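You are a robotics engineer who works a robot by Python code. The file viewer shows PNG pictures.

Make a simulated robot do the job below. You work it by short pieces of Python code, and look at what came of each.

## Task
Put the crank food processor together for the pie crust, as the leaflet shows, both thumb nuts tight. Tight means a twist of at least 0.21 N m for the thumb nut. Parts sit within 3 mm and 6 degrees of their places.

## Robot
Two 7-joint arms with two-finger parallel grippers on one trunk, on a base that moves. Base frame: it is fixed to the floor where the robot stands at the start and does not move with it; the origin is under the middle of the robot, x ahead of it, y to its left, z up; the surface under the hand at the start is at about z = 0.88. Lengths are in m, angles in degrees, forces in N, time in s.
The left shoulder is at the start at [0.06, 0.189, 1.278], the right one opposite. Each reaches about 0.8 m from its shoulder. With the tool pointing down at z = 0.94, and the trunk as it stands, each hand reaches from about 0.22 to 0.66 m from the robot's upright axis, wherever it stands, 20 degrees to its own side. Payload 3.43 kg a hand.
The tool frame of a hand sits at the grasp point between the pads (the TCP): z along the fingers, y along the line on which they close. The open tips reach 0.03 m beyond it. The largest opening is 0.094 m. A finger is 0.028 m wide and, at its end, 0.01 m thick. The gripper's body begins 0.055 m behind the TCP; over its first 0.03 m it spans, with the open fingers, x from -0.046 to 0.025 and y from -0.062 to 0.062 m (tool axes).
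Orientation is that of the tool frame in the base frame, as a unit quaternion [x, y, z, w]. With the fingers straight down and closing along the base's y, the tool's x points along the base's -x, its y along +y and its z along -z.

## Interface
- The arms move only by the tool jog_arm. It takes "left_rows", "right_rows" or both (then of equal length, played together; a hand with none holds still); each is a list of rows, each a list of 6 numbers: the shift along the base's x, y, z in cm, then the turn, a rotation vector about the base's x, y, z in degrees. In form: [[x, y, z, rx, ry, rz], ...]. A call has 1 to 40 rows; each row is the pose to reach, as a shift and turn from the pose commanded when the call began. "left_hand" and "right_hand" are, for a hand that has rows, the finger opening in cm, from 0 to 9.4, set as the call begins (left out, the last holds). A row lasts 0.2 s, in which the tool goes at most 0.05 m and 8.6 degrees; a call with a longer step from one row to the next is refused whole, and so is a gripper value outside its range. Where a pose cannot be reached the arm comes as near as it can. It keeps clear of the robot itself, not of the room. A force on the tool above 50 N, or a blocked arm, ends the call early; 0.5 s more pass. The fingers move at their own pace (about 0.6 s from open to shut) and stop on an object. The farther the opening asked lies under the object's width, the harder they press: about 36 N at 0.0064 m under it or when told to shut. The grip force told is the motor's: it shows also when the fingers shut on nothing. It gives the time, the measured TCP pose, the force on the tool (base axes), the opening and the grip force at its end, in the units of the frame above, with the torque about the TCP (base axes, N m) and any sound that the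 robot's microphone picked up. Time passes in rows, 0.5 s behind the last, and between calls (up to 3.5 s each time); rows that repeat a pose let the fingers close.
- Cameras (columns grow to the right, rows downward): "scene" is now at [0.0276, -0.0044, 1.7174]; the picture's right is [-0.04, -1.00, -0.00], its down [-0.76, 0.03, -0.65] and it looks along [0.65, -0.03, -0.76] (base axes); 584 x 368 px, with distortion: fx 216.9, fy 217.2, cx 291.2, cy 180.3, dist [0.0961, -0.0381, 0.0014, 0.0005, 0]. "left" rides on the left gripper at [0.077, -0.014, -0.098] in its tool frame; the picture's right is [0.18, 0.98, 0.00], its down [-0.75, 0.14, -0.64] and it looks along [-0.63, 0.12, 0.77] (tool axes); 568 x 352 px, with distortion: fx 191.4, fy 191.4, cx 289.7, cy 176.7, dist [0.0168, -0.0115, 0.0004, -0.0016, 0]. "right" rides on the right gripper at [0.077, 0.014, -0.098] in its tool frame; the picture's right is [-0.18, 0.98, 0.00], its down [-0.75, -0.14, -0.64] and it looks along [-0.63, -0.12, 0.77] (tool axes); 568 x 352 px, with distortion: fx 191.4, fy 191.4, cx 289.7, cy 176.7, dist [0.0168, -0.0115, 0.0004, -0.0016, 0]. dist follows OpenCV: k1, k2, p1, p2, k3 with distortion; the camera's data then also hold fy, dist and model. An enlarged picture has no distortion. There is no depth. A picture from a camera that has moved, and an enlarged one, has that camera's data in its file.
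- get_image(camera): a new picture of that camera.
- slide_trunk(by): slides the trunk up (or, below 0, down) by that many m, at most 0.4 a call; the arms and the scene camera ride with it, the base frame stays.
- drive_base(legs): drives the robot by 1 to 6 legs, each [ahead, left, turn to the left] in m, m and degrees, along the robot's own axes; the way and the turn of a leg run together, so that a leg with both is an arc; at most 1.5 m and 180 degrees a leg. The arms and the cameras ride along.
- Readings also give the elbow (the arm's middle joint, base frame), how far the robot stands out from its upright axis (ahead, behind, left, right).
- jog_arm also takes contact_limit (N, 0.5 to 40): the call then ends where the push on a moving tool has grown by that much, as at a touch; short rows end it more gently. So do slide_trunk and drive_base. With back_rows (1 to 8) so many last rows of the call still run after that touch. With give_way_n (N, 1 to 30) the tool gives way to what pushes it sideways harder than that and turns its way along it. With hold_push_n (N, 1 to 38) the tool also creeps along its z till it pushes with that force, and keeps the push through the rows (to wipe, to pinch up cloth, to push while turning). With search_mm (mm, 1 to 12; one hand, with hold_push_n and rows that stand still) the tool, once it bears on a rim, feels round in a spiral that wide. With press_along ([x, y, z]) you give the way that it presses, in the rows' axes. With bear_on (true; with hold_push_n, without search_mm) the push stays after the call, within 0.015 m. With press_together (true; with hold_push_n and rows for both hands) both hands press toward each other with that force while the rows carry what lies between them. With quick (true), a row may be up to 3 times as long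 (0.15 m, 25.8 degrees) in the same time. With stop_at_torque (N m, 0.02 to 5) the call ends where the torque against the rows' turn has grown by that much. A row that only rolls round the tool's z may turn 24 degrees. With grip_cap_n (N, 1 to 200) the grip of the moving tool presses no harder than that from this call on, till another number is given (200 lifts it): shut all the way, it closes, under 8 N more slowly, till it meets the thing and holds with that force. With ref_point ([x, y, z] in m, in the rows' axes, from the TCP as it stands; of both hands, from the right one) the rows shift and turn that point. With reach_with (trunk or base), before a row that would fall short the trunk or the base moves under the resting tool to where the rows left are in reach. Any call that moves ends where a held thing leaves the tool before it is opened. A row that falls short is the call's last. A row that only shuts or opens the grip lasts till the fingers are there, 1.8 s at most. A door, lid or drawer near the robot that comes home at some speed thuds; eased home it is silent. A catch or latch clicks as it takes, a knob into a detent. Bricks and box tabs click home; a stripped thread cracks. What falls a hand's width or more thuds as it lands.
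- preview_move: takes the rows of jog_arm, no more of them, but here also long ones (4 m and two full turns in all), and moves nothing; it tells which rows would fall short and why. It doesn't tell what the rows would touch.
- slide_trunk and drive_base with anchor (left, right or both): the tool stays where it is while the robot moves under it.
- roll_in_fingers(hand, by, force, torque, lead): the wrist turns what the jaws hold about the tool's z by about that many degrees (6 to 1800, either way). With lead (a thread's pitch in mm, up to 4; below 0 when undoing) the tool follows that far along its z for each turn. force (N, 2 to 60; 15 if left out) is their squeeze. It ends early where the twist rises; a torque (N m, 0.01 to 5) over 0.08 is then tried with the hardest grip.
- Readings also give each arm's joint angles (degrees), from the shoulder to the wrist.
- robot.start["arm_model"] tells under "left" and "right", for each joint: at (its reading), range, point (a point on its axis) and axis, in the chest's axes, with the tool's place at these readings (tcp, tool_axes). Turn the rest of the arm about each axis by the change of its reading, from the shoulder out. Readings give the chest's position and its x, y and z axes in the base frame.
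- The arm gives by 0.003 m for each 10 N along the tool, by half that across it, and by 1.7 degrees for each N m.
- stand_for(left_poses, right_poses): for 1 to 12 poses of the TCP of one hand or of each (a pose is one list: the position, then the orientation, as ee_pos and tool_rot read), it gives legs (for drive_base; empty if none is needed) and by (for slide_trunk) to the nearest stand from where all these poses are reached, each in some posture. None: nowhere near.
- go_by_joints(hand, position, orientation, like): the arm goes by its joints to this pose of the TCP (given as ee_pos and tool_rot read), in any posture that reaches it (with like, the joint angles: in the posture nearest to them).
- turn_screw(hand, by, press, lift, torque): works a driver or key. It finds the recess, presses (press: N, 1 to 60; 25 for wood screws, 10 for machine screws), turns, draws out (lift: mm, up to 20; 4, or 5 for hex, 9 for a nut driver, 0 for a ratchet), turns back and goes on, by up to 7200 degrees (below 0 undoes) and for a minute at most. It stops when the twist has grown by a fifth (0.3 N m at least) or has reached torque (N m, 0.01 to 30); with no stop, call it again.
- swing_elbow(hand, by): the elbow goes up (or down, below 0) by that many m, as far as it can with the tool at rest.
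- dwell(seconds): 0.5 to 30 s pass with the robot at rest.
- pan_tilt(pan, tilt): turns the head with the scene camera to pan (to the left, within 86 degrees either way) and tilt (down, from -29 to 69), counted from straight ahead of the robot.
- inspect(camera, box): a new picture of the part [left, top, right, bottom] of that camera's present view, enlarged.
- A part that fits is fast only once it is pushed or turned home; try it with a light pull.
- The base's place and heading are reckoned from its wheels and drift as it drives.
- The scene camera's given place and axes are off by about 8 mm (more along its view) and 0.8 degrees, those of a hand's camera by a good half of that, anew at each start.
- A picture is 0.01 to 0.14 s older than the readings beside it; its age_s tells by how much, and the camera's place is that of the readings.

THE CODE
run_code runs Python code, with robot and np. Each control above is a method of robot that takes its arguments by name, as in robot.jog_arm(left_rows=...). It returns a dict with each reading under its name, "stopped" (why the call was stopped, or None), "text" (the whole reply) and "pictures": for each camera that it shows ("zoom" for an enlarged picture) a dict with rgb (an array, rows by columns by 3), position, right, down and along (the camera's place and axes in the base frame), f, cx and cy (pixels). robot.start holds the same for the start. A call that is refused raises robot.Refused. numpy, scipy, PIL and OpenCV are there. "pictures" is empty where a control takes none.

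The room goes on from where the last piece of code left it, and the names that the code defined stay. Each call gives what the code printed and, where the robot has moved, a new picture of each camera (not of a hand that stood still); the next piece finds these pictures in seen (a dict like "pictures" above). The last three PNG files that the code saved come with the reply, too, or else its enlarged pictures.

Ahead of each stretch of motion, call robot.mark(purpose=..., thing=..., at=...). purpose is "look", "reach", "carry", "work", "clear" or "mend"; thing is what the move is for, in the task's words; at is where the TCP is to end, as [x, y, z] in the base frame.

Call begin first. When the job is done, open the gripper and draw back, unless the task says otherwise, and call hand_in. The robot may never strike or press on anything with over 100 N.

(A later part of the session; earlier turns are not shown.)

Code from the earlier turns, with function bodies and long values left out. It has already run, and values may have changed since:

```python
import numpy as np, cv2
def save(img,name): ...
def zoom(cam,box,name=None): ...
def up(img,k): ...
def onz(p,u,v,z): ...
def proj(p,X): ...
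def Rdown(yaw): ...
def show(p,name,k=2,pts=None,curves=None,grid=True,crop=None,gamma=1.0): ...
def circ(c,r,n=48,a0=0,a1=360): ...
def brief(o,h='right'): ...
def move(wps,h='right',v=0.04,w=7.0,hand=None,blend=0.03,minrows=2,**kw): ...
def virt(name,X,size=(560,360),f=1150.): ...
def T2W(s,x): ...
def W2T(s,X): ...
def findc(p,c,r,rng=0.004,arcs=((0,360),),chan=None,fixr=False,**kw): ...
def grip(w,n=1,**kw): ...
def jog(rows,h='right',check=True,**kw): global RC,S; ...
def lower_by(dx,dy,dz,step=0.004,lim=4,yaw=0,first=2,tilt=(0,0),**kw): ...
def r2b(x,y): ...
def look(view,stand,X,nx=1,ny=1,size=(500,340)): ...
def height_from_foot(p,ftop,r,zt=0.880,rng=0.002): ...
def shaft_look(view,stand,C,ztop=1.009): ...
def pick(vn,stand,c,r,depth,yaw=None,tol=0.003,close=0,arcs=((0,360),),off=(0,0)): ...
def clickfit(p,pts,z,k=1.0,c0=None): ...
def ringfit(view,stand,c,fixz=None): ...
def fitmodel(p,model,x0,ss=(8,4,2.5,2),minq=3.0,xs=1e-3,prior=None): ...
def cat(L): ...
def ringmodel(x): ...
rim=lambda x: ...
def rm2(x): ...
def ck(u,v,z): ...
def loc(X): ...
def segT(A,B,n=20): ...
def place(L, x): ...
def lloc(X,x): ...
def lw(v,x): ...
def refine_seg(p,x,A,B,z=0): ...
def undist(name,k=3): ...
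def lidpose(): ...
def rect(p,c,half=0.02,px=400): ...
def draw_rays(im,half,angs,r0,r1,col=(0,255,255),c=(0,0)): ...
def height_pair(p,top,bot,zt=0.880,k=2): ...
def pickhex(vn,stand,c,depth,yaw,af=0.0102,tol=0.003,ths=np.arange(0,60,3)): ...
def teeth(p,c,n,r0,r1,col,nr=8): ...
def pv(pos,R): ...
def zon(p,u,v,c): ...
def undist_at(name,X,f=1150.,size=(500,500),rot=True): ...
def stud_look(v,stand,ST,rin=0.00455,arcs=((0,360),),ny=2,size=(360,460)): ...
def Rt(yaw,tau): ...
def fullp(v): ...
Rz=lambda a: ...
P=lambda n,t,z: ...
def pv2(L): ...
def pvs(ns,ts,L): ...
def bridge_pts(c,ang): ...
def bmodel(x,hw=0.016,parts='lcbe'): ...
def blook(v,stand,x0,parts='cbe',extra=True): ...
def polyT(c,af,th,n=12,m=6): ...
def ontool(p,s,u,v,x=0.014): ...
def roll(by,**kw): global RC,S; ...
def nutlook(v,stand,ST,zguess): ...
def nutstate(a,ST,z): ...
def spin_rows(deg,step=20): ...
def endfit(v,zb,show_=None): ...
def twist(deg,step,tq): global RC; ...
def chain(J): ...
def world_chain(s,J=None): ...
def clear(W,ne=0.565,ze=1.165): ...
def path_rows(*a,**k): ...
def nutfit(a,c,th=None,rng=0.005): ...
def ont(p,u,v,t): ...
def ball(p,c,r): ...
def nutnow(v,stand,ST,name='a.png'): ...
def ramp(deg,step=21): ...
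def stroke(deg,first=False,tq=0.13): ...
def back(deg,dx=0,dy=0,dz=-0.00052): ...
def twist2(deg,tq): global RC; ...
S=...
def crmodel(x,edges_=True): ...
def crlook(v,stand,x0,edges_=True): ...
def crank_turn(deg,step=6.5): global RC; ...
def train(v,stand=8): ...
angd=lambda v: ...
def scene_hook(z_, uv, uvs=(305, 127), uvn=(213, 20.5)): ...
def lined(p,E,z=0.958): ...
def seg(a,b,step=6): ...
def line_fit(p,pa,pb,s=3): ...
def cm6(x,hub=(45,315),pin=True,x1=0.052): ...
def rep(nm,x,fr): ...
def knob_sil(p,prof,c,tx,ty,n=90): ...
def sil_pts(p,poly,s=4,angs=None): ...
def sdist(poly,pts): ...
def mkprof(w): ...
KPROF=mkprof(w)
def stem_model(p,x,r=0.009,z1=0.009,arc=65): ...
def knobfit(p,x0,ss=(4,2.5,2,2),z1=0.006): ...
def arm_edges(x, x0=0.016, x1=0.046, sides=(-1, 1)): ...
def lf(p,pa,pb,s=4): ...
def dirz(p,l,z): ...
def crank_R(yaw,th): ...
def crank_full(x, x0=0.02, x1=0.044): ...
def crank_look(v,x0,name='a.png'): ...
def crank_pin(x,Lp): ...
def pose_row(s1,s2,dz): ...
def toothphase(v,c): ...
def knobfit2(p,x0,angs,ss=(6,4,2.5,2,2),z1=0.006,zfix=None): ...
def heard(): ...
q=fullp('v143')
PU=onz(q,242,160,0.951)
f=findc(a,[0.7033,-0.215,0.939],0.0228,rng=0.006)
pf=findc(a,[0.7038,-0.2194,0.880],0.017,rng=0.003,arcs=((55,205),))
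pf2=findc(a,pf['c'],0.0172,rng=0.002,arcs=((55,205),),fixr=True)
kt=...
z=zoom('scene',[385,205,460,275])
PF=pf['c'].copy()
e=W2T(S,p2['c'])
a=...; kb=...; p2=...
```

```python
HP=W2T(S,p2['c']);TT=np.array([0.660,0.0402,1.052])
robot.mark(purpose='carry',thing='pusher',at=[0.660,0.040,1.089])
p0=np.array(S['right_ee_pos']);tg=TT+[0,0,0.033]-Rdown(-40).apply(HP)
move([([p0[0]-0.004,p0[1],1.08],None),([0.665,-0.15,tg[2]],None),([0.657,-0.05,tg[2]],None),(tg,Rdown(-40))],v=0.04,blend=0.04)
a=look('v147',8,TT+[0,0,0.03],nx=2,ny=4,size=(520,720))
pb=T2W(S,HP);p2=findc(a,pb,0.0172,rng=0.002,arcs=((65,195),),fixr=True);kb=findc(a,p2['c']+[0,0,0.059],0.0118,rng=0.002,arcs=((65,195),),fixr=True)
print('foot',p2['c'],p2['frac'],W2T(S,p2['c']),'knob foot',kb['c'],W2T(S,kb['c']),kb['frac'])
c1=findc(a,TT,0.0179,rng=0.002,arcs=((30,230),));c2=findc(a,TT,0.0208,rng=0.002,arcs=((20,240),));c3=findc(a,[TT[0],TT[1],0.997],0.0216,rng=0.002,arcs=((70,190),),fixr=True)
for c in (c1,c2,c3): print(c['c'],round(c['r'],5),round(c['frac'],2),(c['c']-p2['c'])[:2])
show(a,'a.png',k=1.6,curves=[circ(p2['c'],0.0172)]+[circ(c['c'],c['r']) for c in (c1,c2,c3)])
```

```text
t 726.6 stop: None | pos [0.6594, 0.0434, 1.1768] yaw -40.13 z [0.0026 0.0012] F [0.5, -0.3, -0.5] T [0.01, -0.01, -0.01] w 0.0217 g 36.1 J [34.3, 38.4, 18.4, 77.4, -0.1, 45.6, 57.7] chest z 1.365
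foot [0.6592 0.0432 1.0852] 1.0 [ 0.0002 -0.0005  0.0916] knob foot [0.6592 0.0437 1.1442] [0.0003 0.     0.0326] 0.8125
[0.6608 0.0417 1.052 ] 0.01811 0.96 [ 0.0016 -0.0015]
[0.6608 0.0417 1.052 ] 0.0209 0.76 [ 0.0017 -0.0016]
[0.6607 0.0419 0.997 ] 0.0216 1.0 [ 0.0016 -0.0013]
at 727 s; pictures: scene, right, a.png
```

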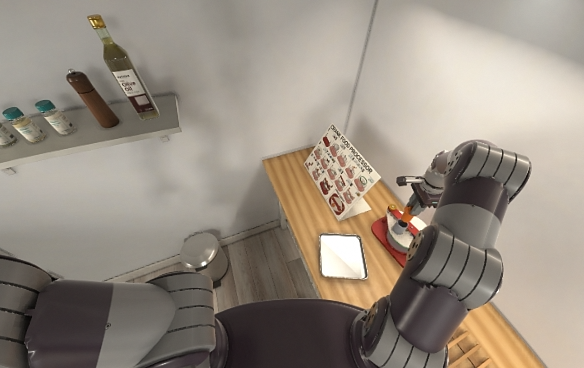

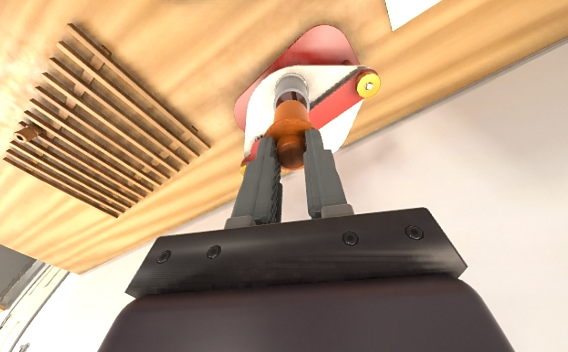

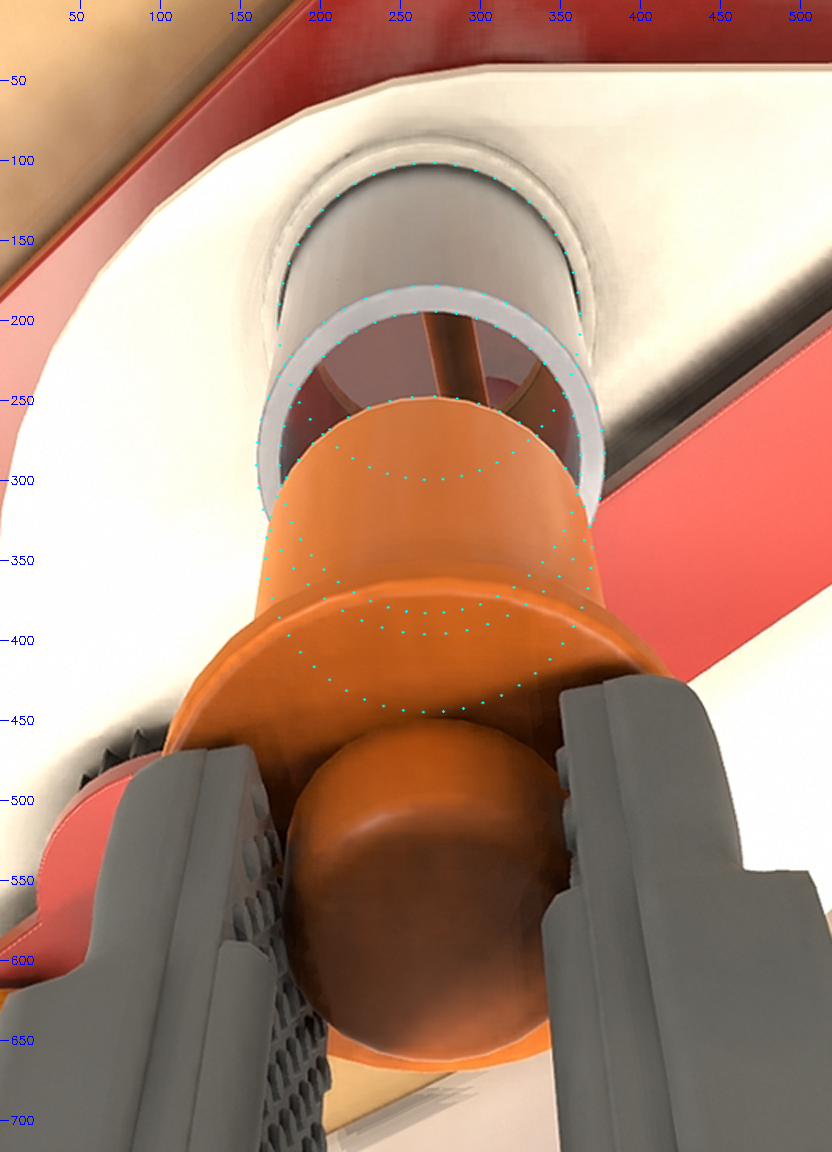

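```python
lower_by(0.0016,-0.0016,0.092,step=0.0046,lim=3.5)
pb=T2W(S,HP);print('foot',pb,'flange underside',pb[2]+0.055)
a=look('v148',8,TT+[0,0,-0.015],nx=2,ny=3,size=(520,620));show(a,'a.png',k=1.6)
z=zoom('scene',[390,205,435,240]);save(up(z['rgb'],2),'sc.png')
```

```text
t 731.3 stop: stopped in row 20 (right hand): the force on the tool changed by as much as was asked; the commanded pose now lies on the row's line, as far along as the tool got | pos [0.6622, 0.0405, 1.0884] yaw -39.88 z [0.0044 0.0005] F [0.7, 0.4, 0.1] T [0.02, -0.01, 0.02] w 0.0217 g 36.3 J [34.8, 48.4, 21.9, 73.2, 0.0, 36.3, 57.1] chest z 1.365
   >> stopped in row 20 (right hand): the force on the tool changed by as much as was asked; the commanded pose now lies on the row's line, as far along as the tool got
sank 0.0884
foot [0.6622 0.0402 0.9968] flange underside 1.0517980856600107
at 731 s; pictures: scene, right, a.png, sc.png
```

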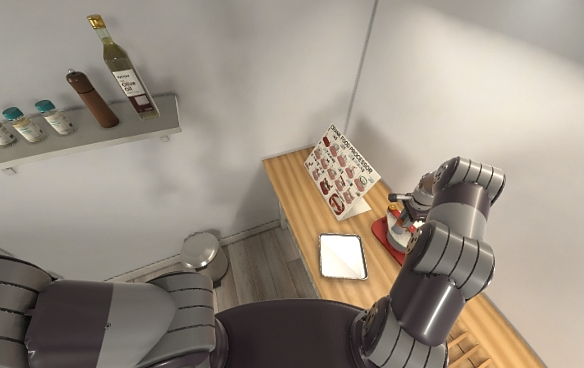

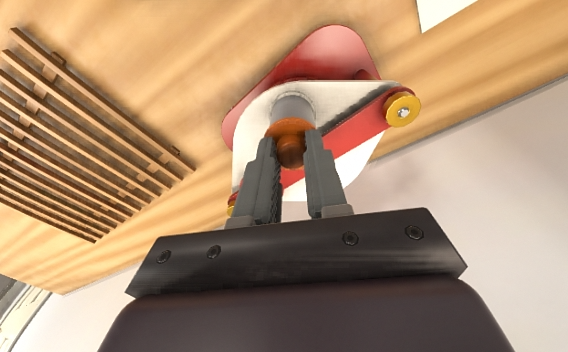

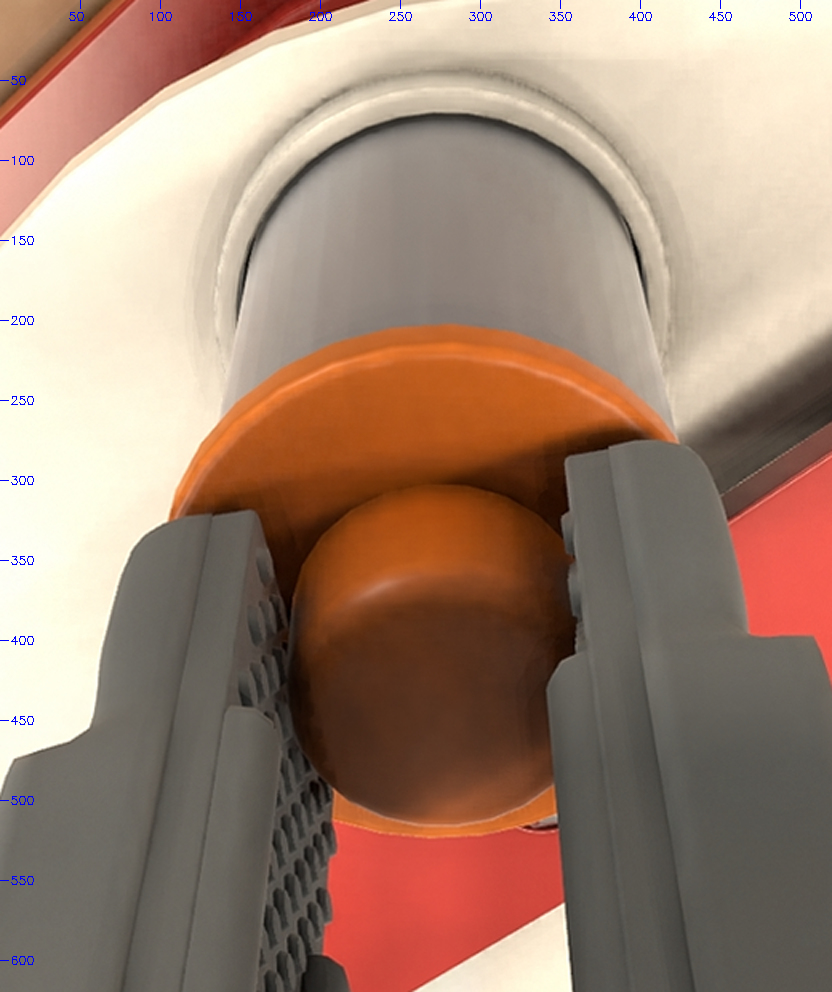

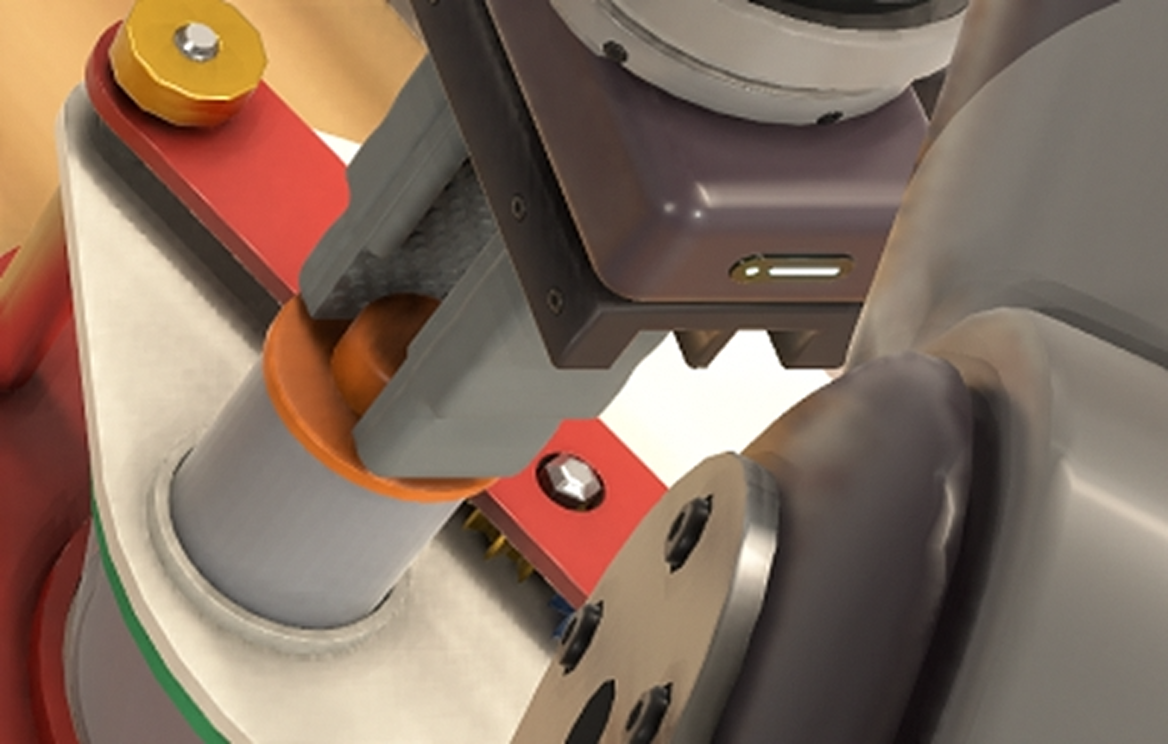

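```python
robot.mark(purpose='work',thing='pusher',at=[0.662,0.0405,1.088])
jog([[0]*6]*5,check=False,hold_push_n=18)
print(heard())
```

```text
t 732.5 stop: None | pos [0.6619, 0.0404, 1.0882] yaw -39.99 z [0.0096 0.0029] F [-1.0, 0.3, 17.9] T [0.07, 0.12, -0.01] w 0.0217 g 35.9 J [34.9, 48.9, 21.8, 72.6, 0.1, 36.2, 57.0] chest z 1.3647
[]
at 733 s; pictures: scene
```

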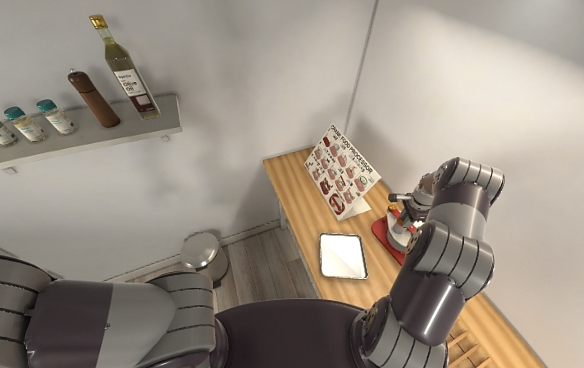

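```python
r=robot.get_image(camera='right');print(list(r.keys()));print(r['text'][:700])
```

```text
['stopped', 'text', 'taken', 'pictures']
taken
at 733 s; pictures: none, as the robot has not moved
```

```python
S=robot.dwell(seconds=0.5);brief(S)
fz=S['right_ft_force'][2];p0=np.array(S['right_ee_pos'])
robot.mark(purpose='clear',thing='pusher',at=[0.655,0.02,1.17])
if fz>5: jog([[0,0,0.03*(fz-1),0,0,0]],check=False)
p0=np.array(S['right_ee_pos'])
jog([[0]*6]+path_rows('right',[(p0+[0,0,0.05],None),([0.668,0.0,1.175],Rdown(-30))],v=0.035,blend=0.015),right_hand=7.0)
print(heard())
z=zoom('scene',[385,200,460,275]);save(up(z['rgb'],2),'sc.png')
p=robot.get_image(camera='right')['pictures']['right'];save(up(p['rgb'],2),'right.png')
```

```text
t 733.0 stop: None | pos [0.6619, 0.0404, 1.0882] yaw -39.99 z [0.0096 0.0029] F [-1.4, -0.3, 18.4] T [0.03, 0.08, 0.01] w 0.0217 g 36.1 J [34.9, 48.9, 21.8, 72.6, 0.1, 36.2, 57.0] chest z 1.3646
t 733.6 stop: None | pos [0.6621, 0.0404, 1.0883] yaw -39.99 z [0.007  0.0017] F [-0.9, 0.9, 6.0] T [0.06, -0.07, 0.0] w 0.0217 g 36.0 J [34.9, 48.4, 21.9, 73.1, 0.1, 36.1, 57.0] chest z 1.3632
t 736.5 stop: None | pos [0.6648, -0.0016, 1.172] yaw -30.27 z [0. 0.] F [0.8, -1.1, 0.7] T [0.04, -0.03, 0.01] w 0.0699 g 0.1 J [39.8, 37.9, 19.4, 78.0, 0.0, 44.6, 42.4] chest z 1.3656
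[]
at 736 s; pictures: scene, right, sc.png, right.png
```

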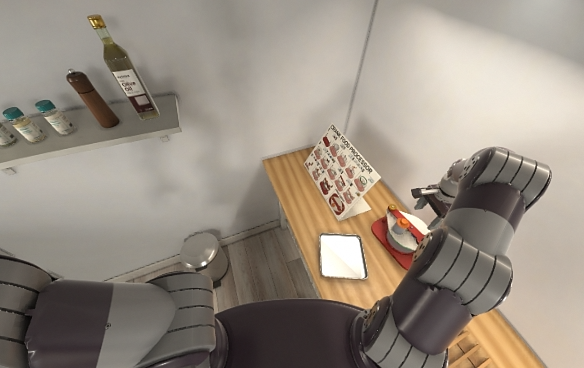

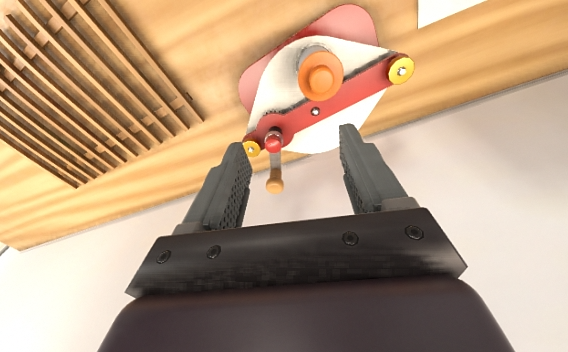

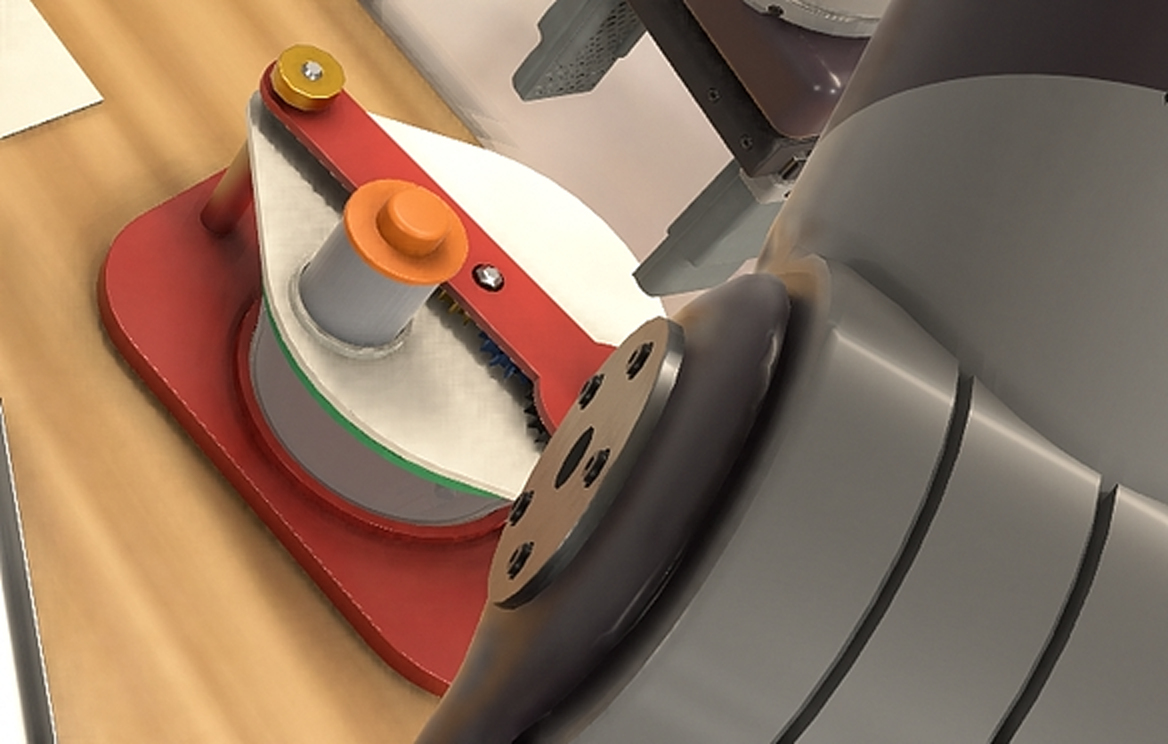

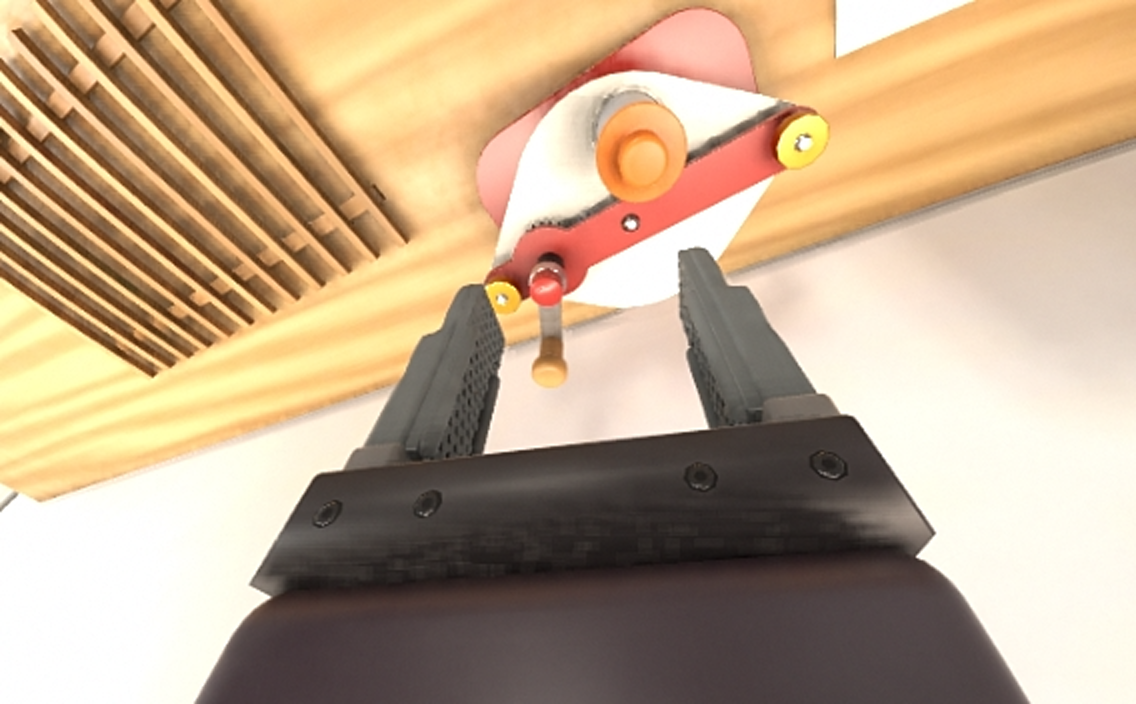

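```python
a=look('v149',8,np.array([0.712,-0.074,1.04]),nx=1,ny=3,size=(300,480))
k=virt('v149',np.array([0.731,-0.090,1.048]),size=(200,220))
for th0 in (3,5):
    zf=1.039-0.046*np.radians(th0);ft=findc(k,[0.7305,-0.090,zf],0.009,rng=0.004,arcs=((75,195),),fixr=True);t0=np.radians(th0)*np.array([0.656,0.755])
    x,r=knobfit2(k,[*ft['c'],*t0],np.arange(0,360,6),zfix=zf);print(th0,x[:3],np.degrees(x[3:]),np.degrees(np.linalg.norm(x[3:])),r)
im=show(k,None,k=4,curves=[stem_model(k,x,z1=0.006)[0]])
for u,v in knob_sil(k,KPROF,x[:3],*x[3:]): cv2.circle(im,(int((u+.5)*4),int((v+.5)*4)),1,(0,0,255),-1)
save(im,'c.png');show(a,'a.png',k=3)
b=look('v149',8,np.array([0.661,0.04,1.04]),nx=2,ny=3,size=(460,460))
fl=findc(b,[0.660,0.040,1.056],0.0228,rng=0.004);cl=findc(b,[0.660,0.040,0.997],0.0216,rng=0.003,arcs=((90,200),),fixr=True);print('flange',fl['c'],fl['r'],fl['frac'],'collar',cl['c'],cl['frac'])
show(b,'b3.png',k=2,curves=[circ(fl['c'],fl['r']),circ(cl['c'],0.0216)],gamma=1.4)
```

```text
3 [ 0.729  -0.0888  1.0366] [3.405  3.8628] 5.149305626926084 0.5257075340530788
5 [ 0.7298 -0.0897  1.035 ] [3.5309 3.906 ] 5.265367518329225 0.43719623855328116
flange [0.6602 0.0404 1.056 ] 0.022920754123212667 0.8333333333333334 collar [0.6602 0.0407 0.997 ] 0.9629629629629629
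at 736 s; pictures: c.png, a.png, b3.png
```

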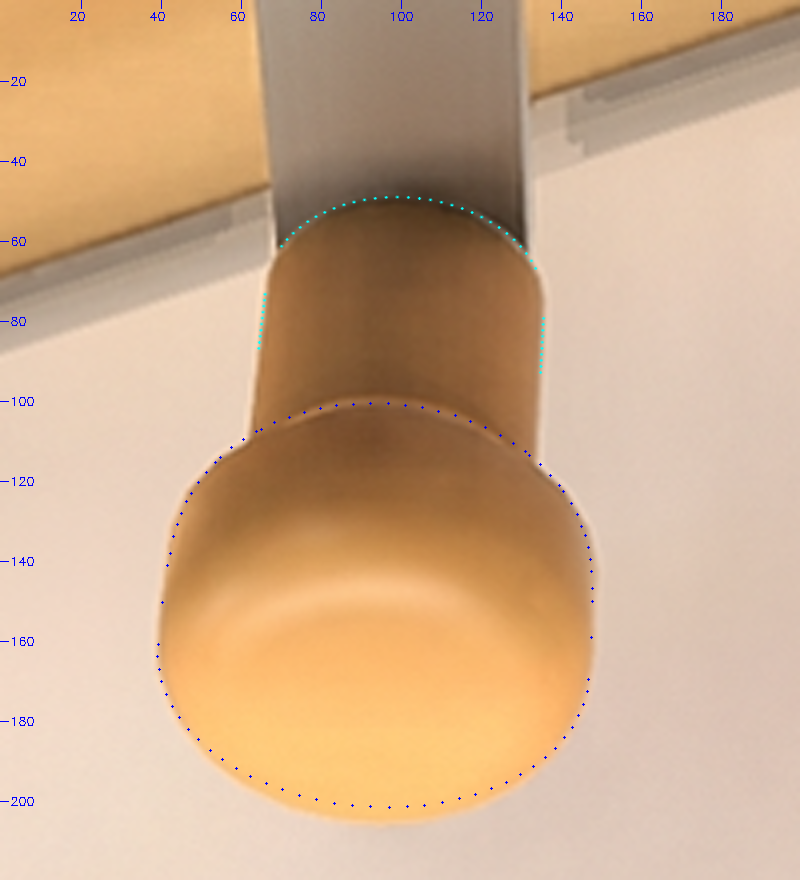

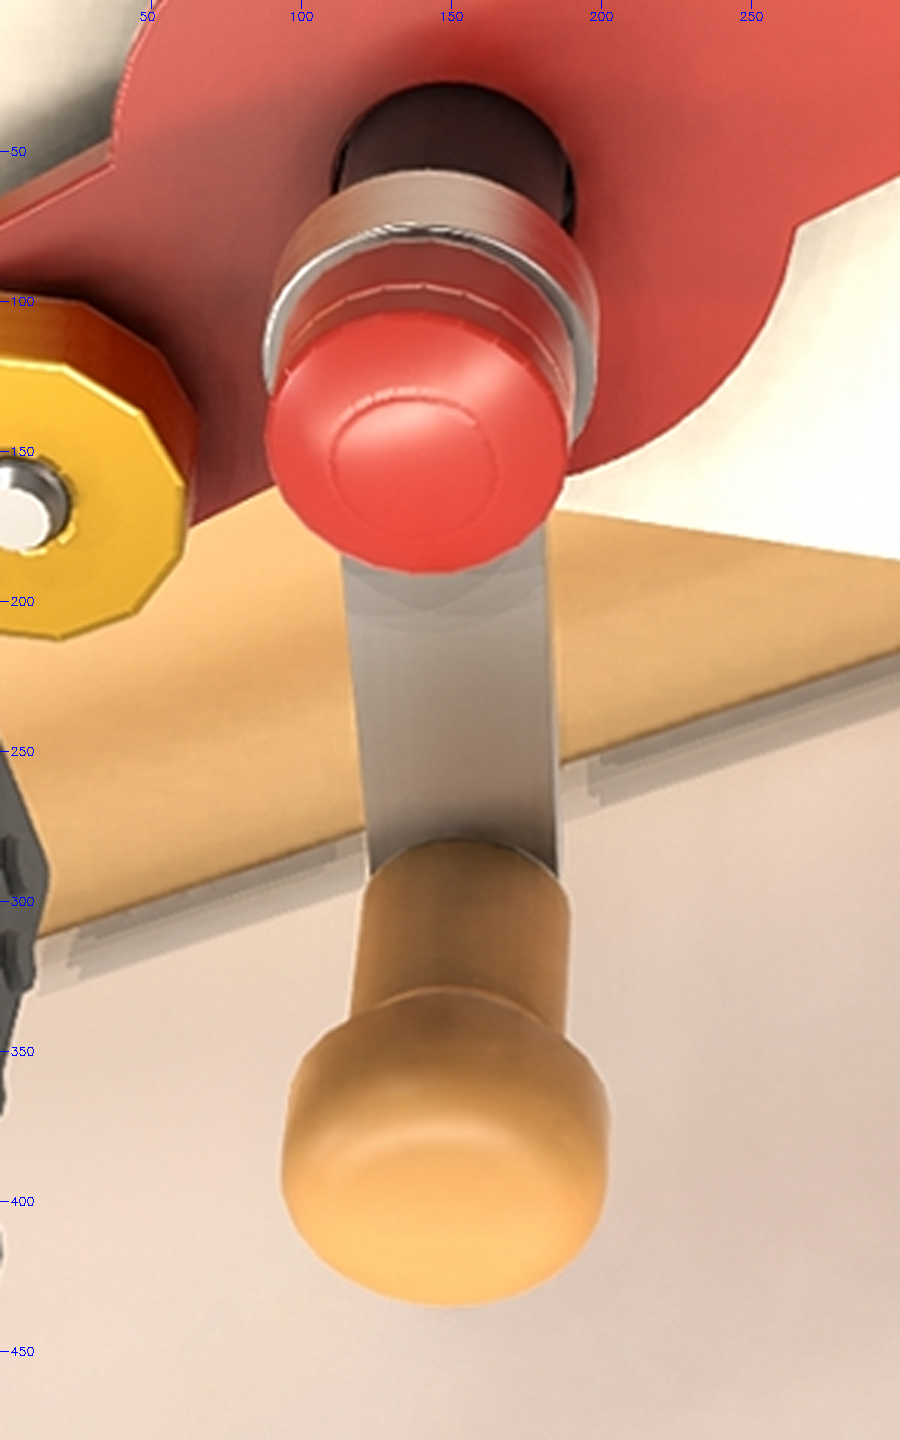

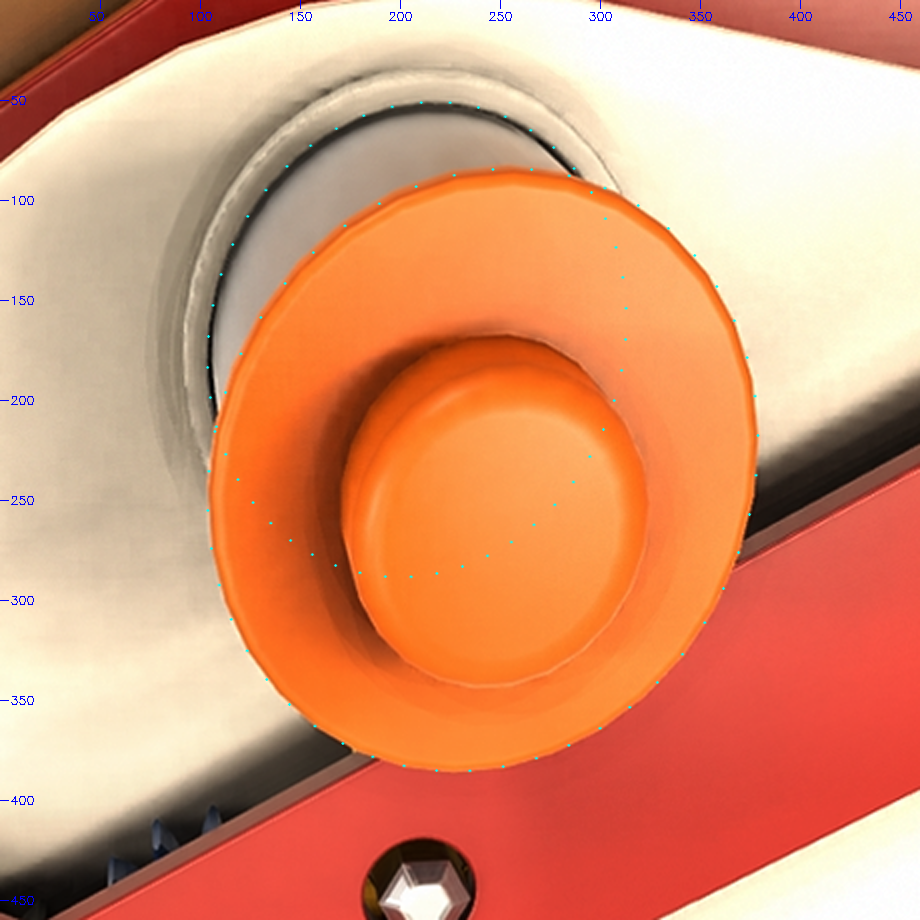

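```python
robot.mark(purpose='clear',thing='food processor',at=[0.55,-0.20,1.18])
move([([0.55,-0.20,1.18],None)],v=0.04)
print(heard())
z=zoom('scene',[380,198,462,276]);save(up(z['rgb'],2),'sc.png')
p=robot.get_image(camera='scene')['pictures']['scene'];save(up(p['rgb'],2),'scene.png')
```

```text
t 739.0 stop: None | pos [0.5532, -0.1981, 1.1791] yaw -30.27 z [-0.0019  0.0005] F [0.1, 1.6, -0.4] T [0.0, 0.0, 0.03] w 0.0699 g 0.1 J [68.1, 17.6, 29.1, 102.5, -0.1, 30.8, 14.2] chest z 1.3638
[]
at 739 s; pictures: scene, right, sc.png, scene.png
```

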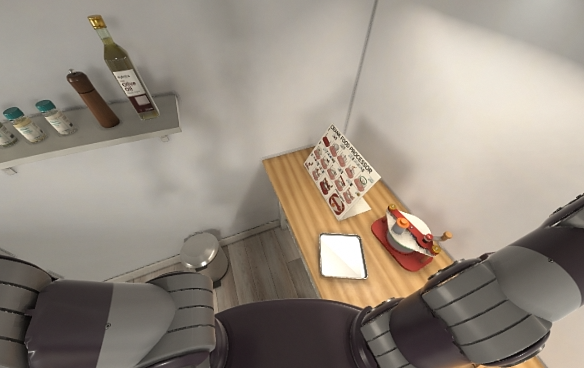

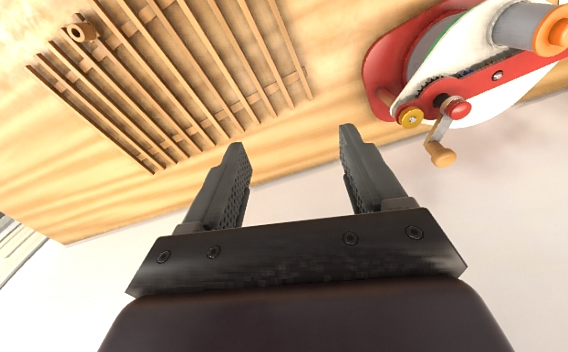

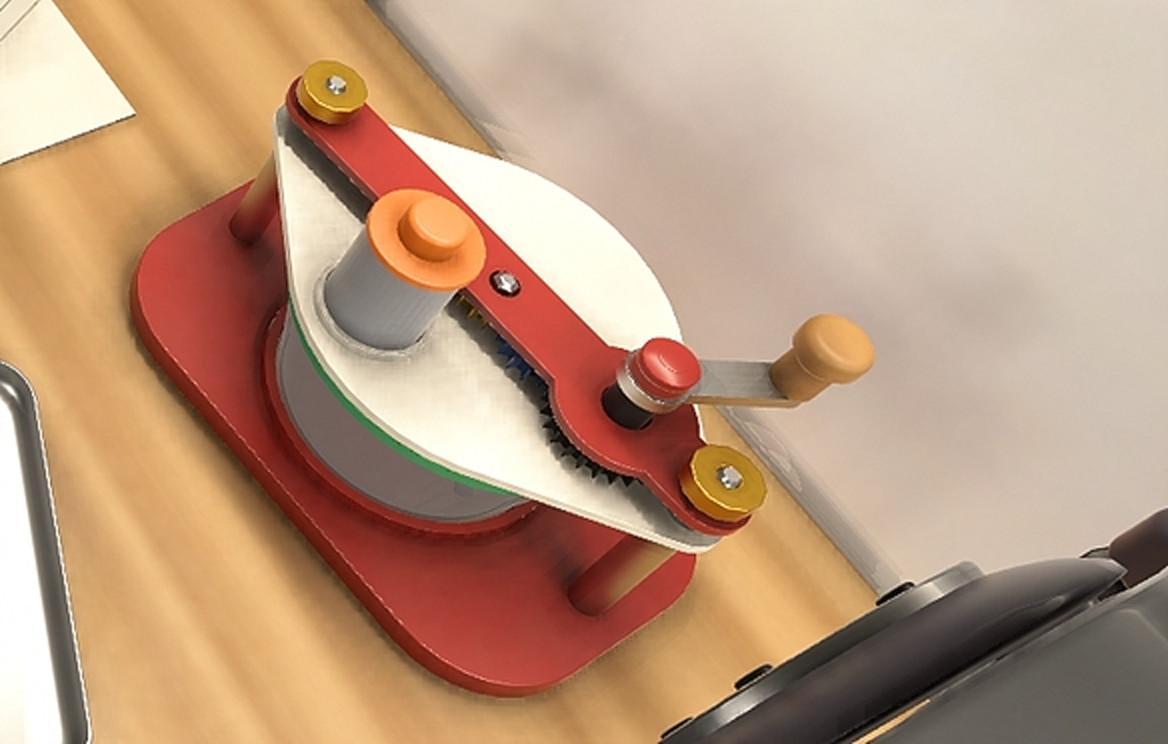

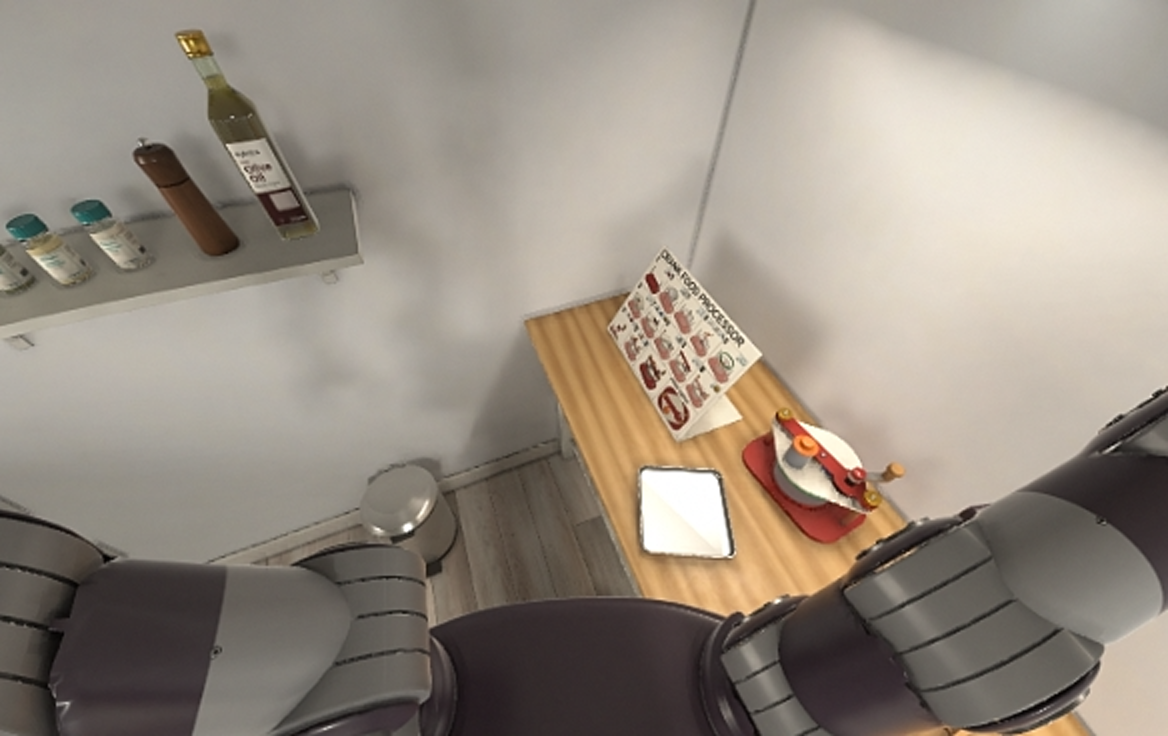

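```python
a=look('v150',8,np.array([0.706,-0.072,1.035]),nx=2,ny=3,size=(480,560));show(a,'a.png',k=2)
k=virt('v150',np.array([0.731,-0.090,1.05]),size=(280,260))
def stem_sides(p,x):
    return stem_model(p,x,z1=0.012,arc=50)
ft=findc(k,[0.7305,-0.090,1.035],0.009,rng=0.004,arcs=((130,250),),fixr=True)
x,r=knobfit2(k,[*ft['c'],0.06,0.068],np.r_[np.arange(70,160,6),np.arange(250,340,6)],zfix=1.035,z1=0.012);print(x[:3],np.degrees(x[3:]),np.degrees(np.linalg.norm(x[3:])),r)
im=show(k,None,k=4,curves=[stem_model(k,x,z1=0.012)[0]])
for u,v in knob_sil(k,KPROF,x[:3],*x[3:]): cv2.circle(im,(int((u+.5)*4),int((v+.5)*4)),1,(0,0,255),-1)
save(im,'c.png')
from scipy.ndimage import map_coordinates as mc
def topview(v,c,z=1.0225,half=0.02,n=240):
    q=virt(v,np.array([c[0],c[1],z]),size=(420,420));g=np.linspace(-half,half,n);X=np.array([[c[0]-yy,c[1]-xx,z] for yy in g for xx in g]);uv=proj(q,X)
    return np.stack([mc(q['rgb'][...,i].astype(np.float32),[uv[:,1],uv[:,0]],order=1).reshape(n,n) for i in range(3)],-1).astype(np.uint8)
RN=[0.6814,-0.095];LN=[0.7225,0.1115]
save(up(np.hstack([topview('v108',RN),topview('v118',RN),topview('v143',RN),topview('v150',RN),topview('v133',LN)]),1.3),'nuts.png')
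```

```text
[ 0.7319 -0.0877  1.035 ] [2.4685 3.7688] 4.505295379496529 0.4015838649804068
at 739 s; pictures: a.png, c.png, nuts.png
```

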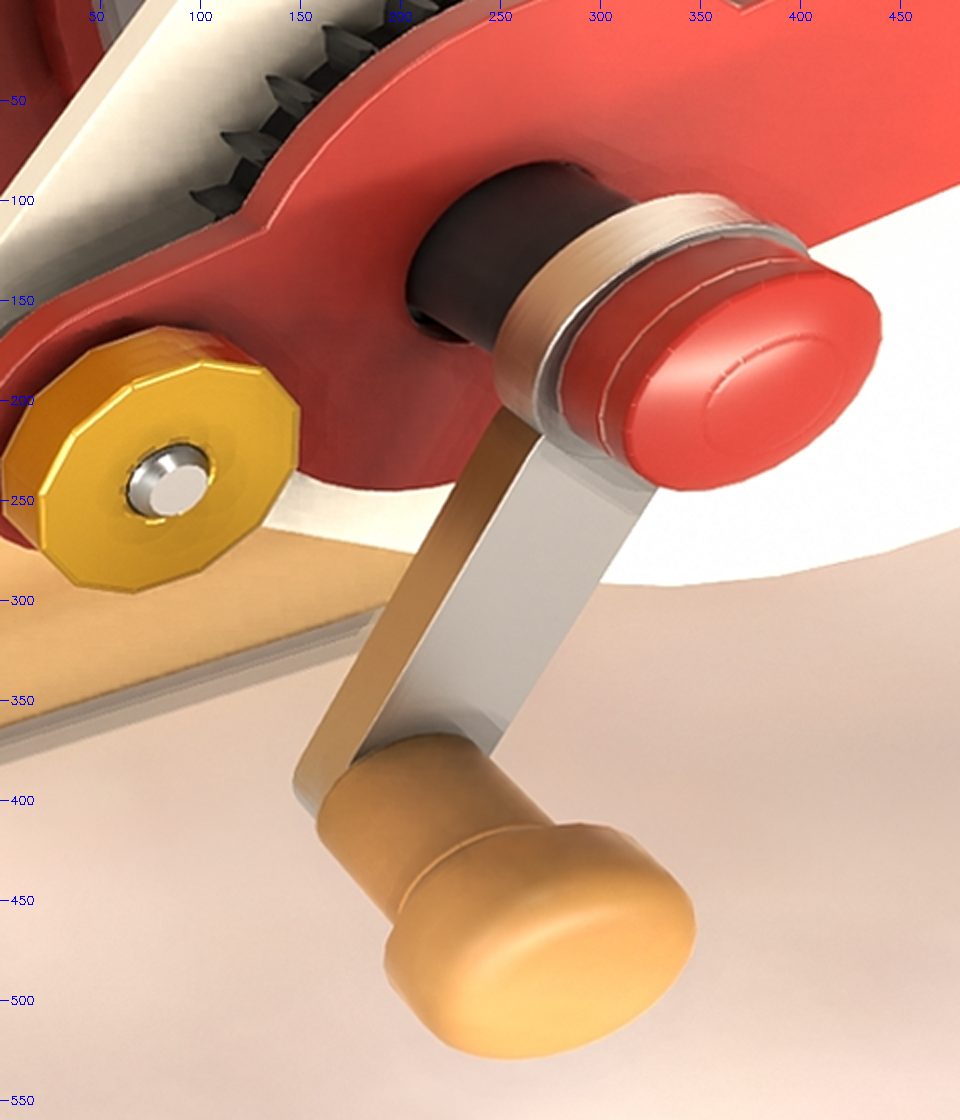

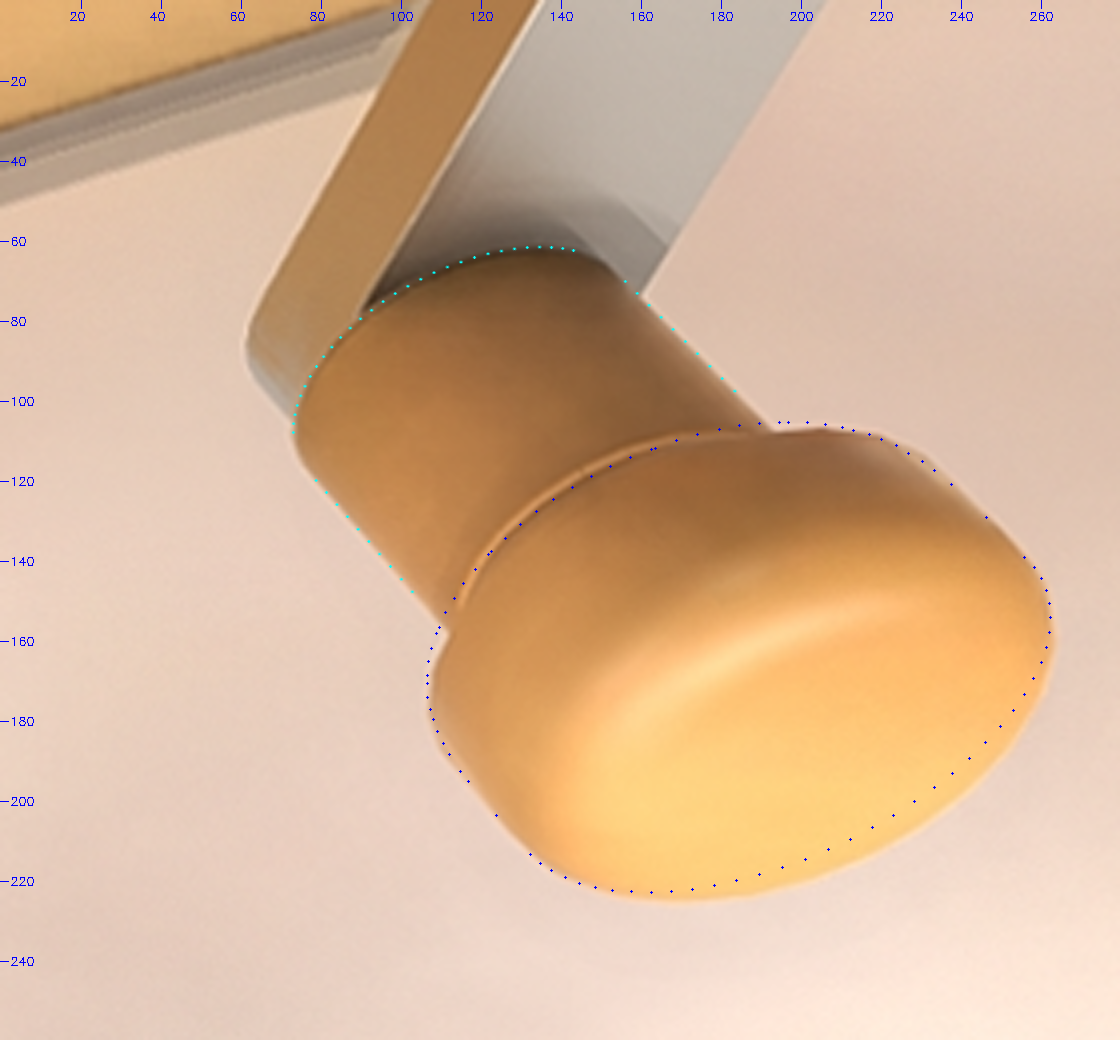

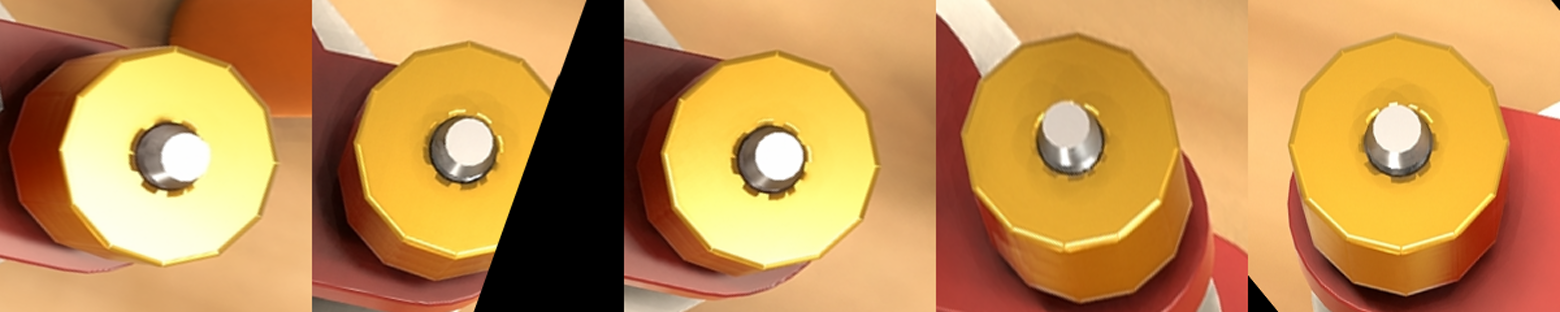

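Request:
hand_in()

```text
Handed in.
```

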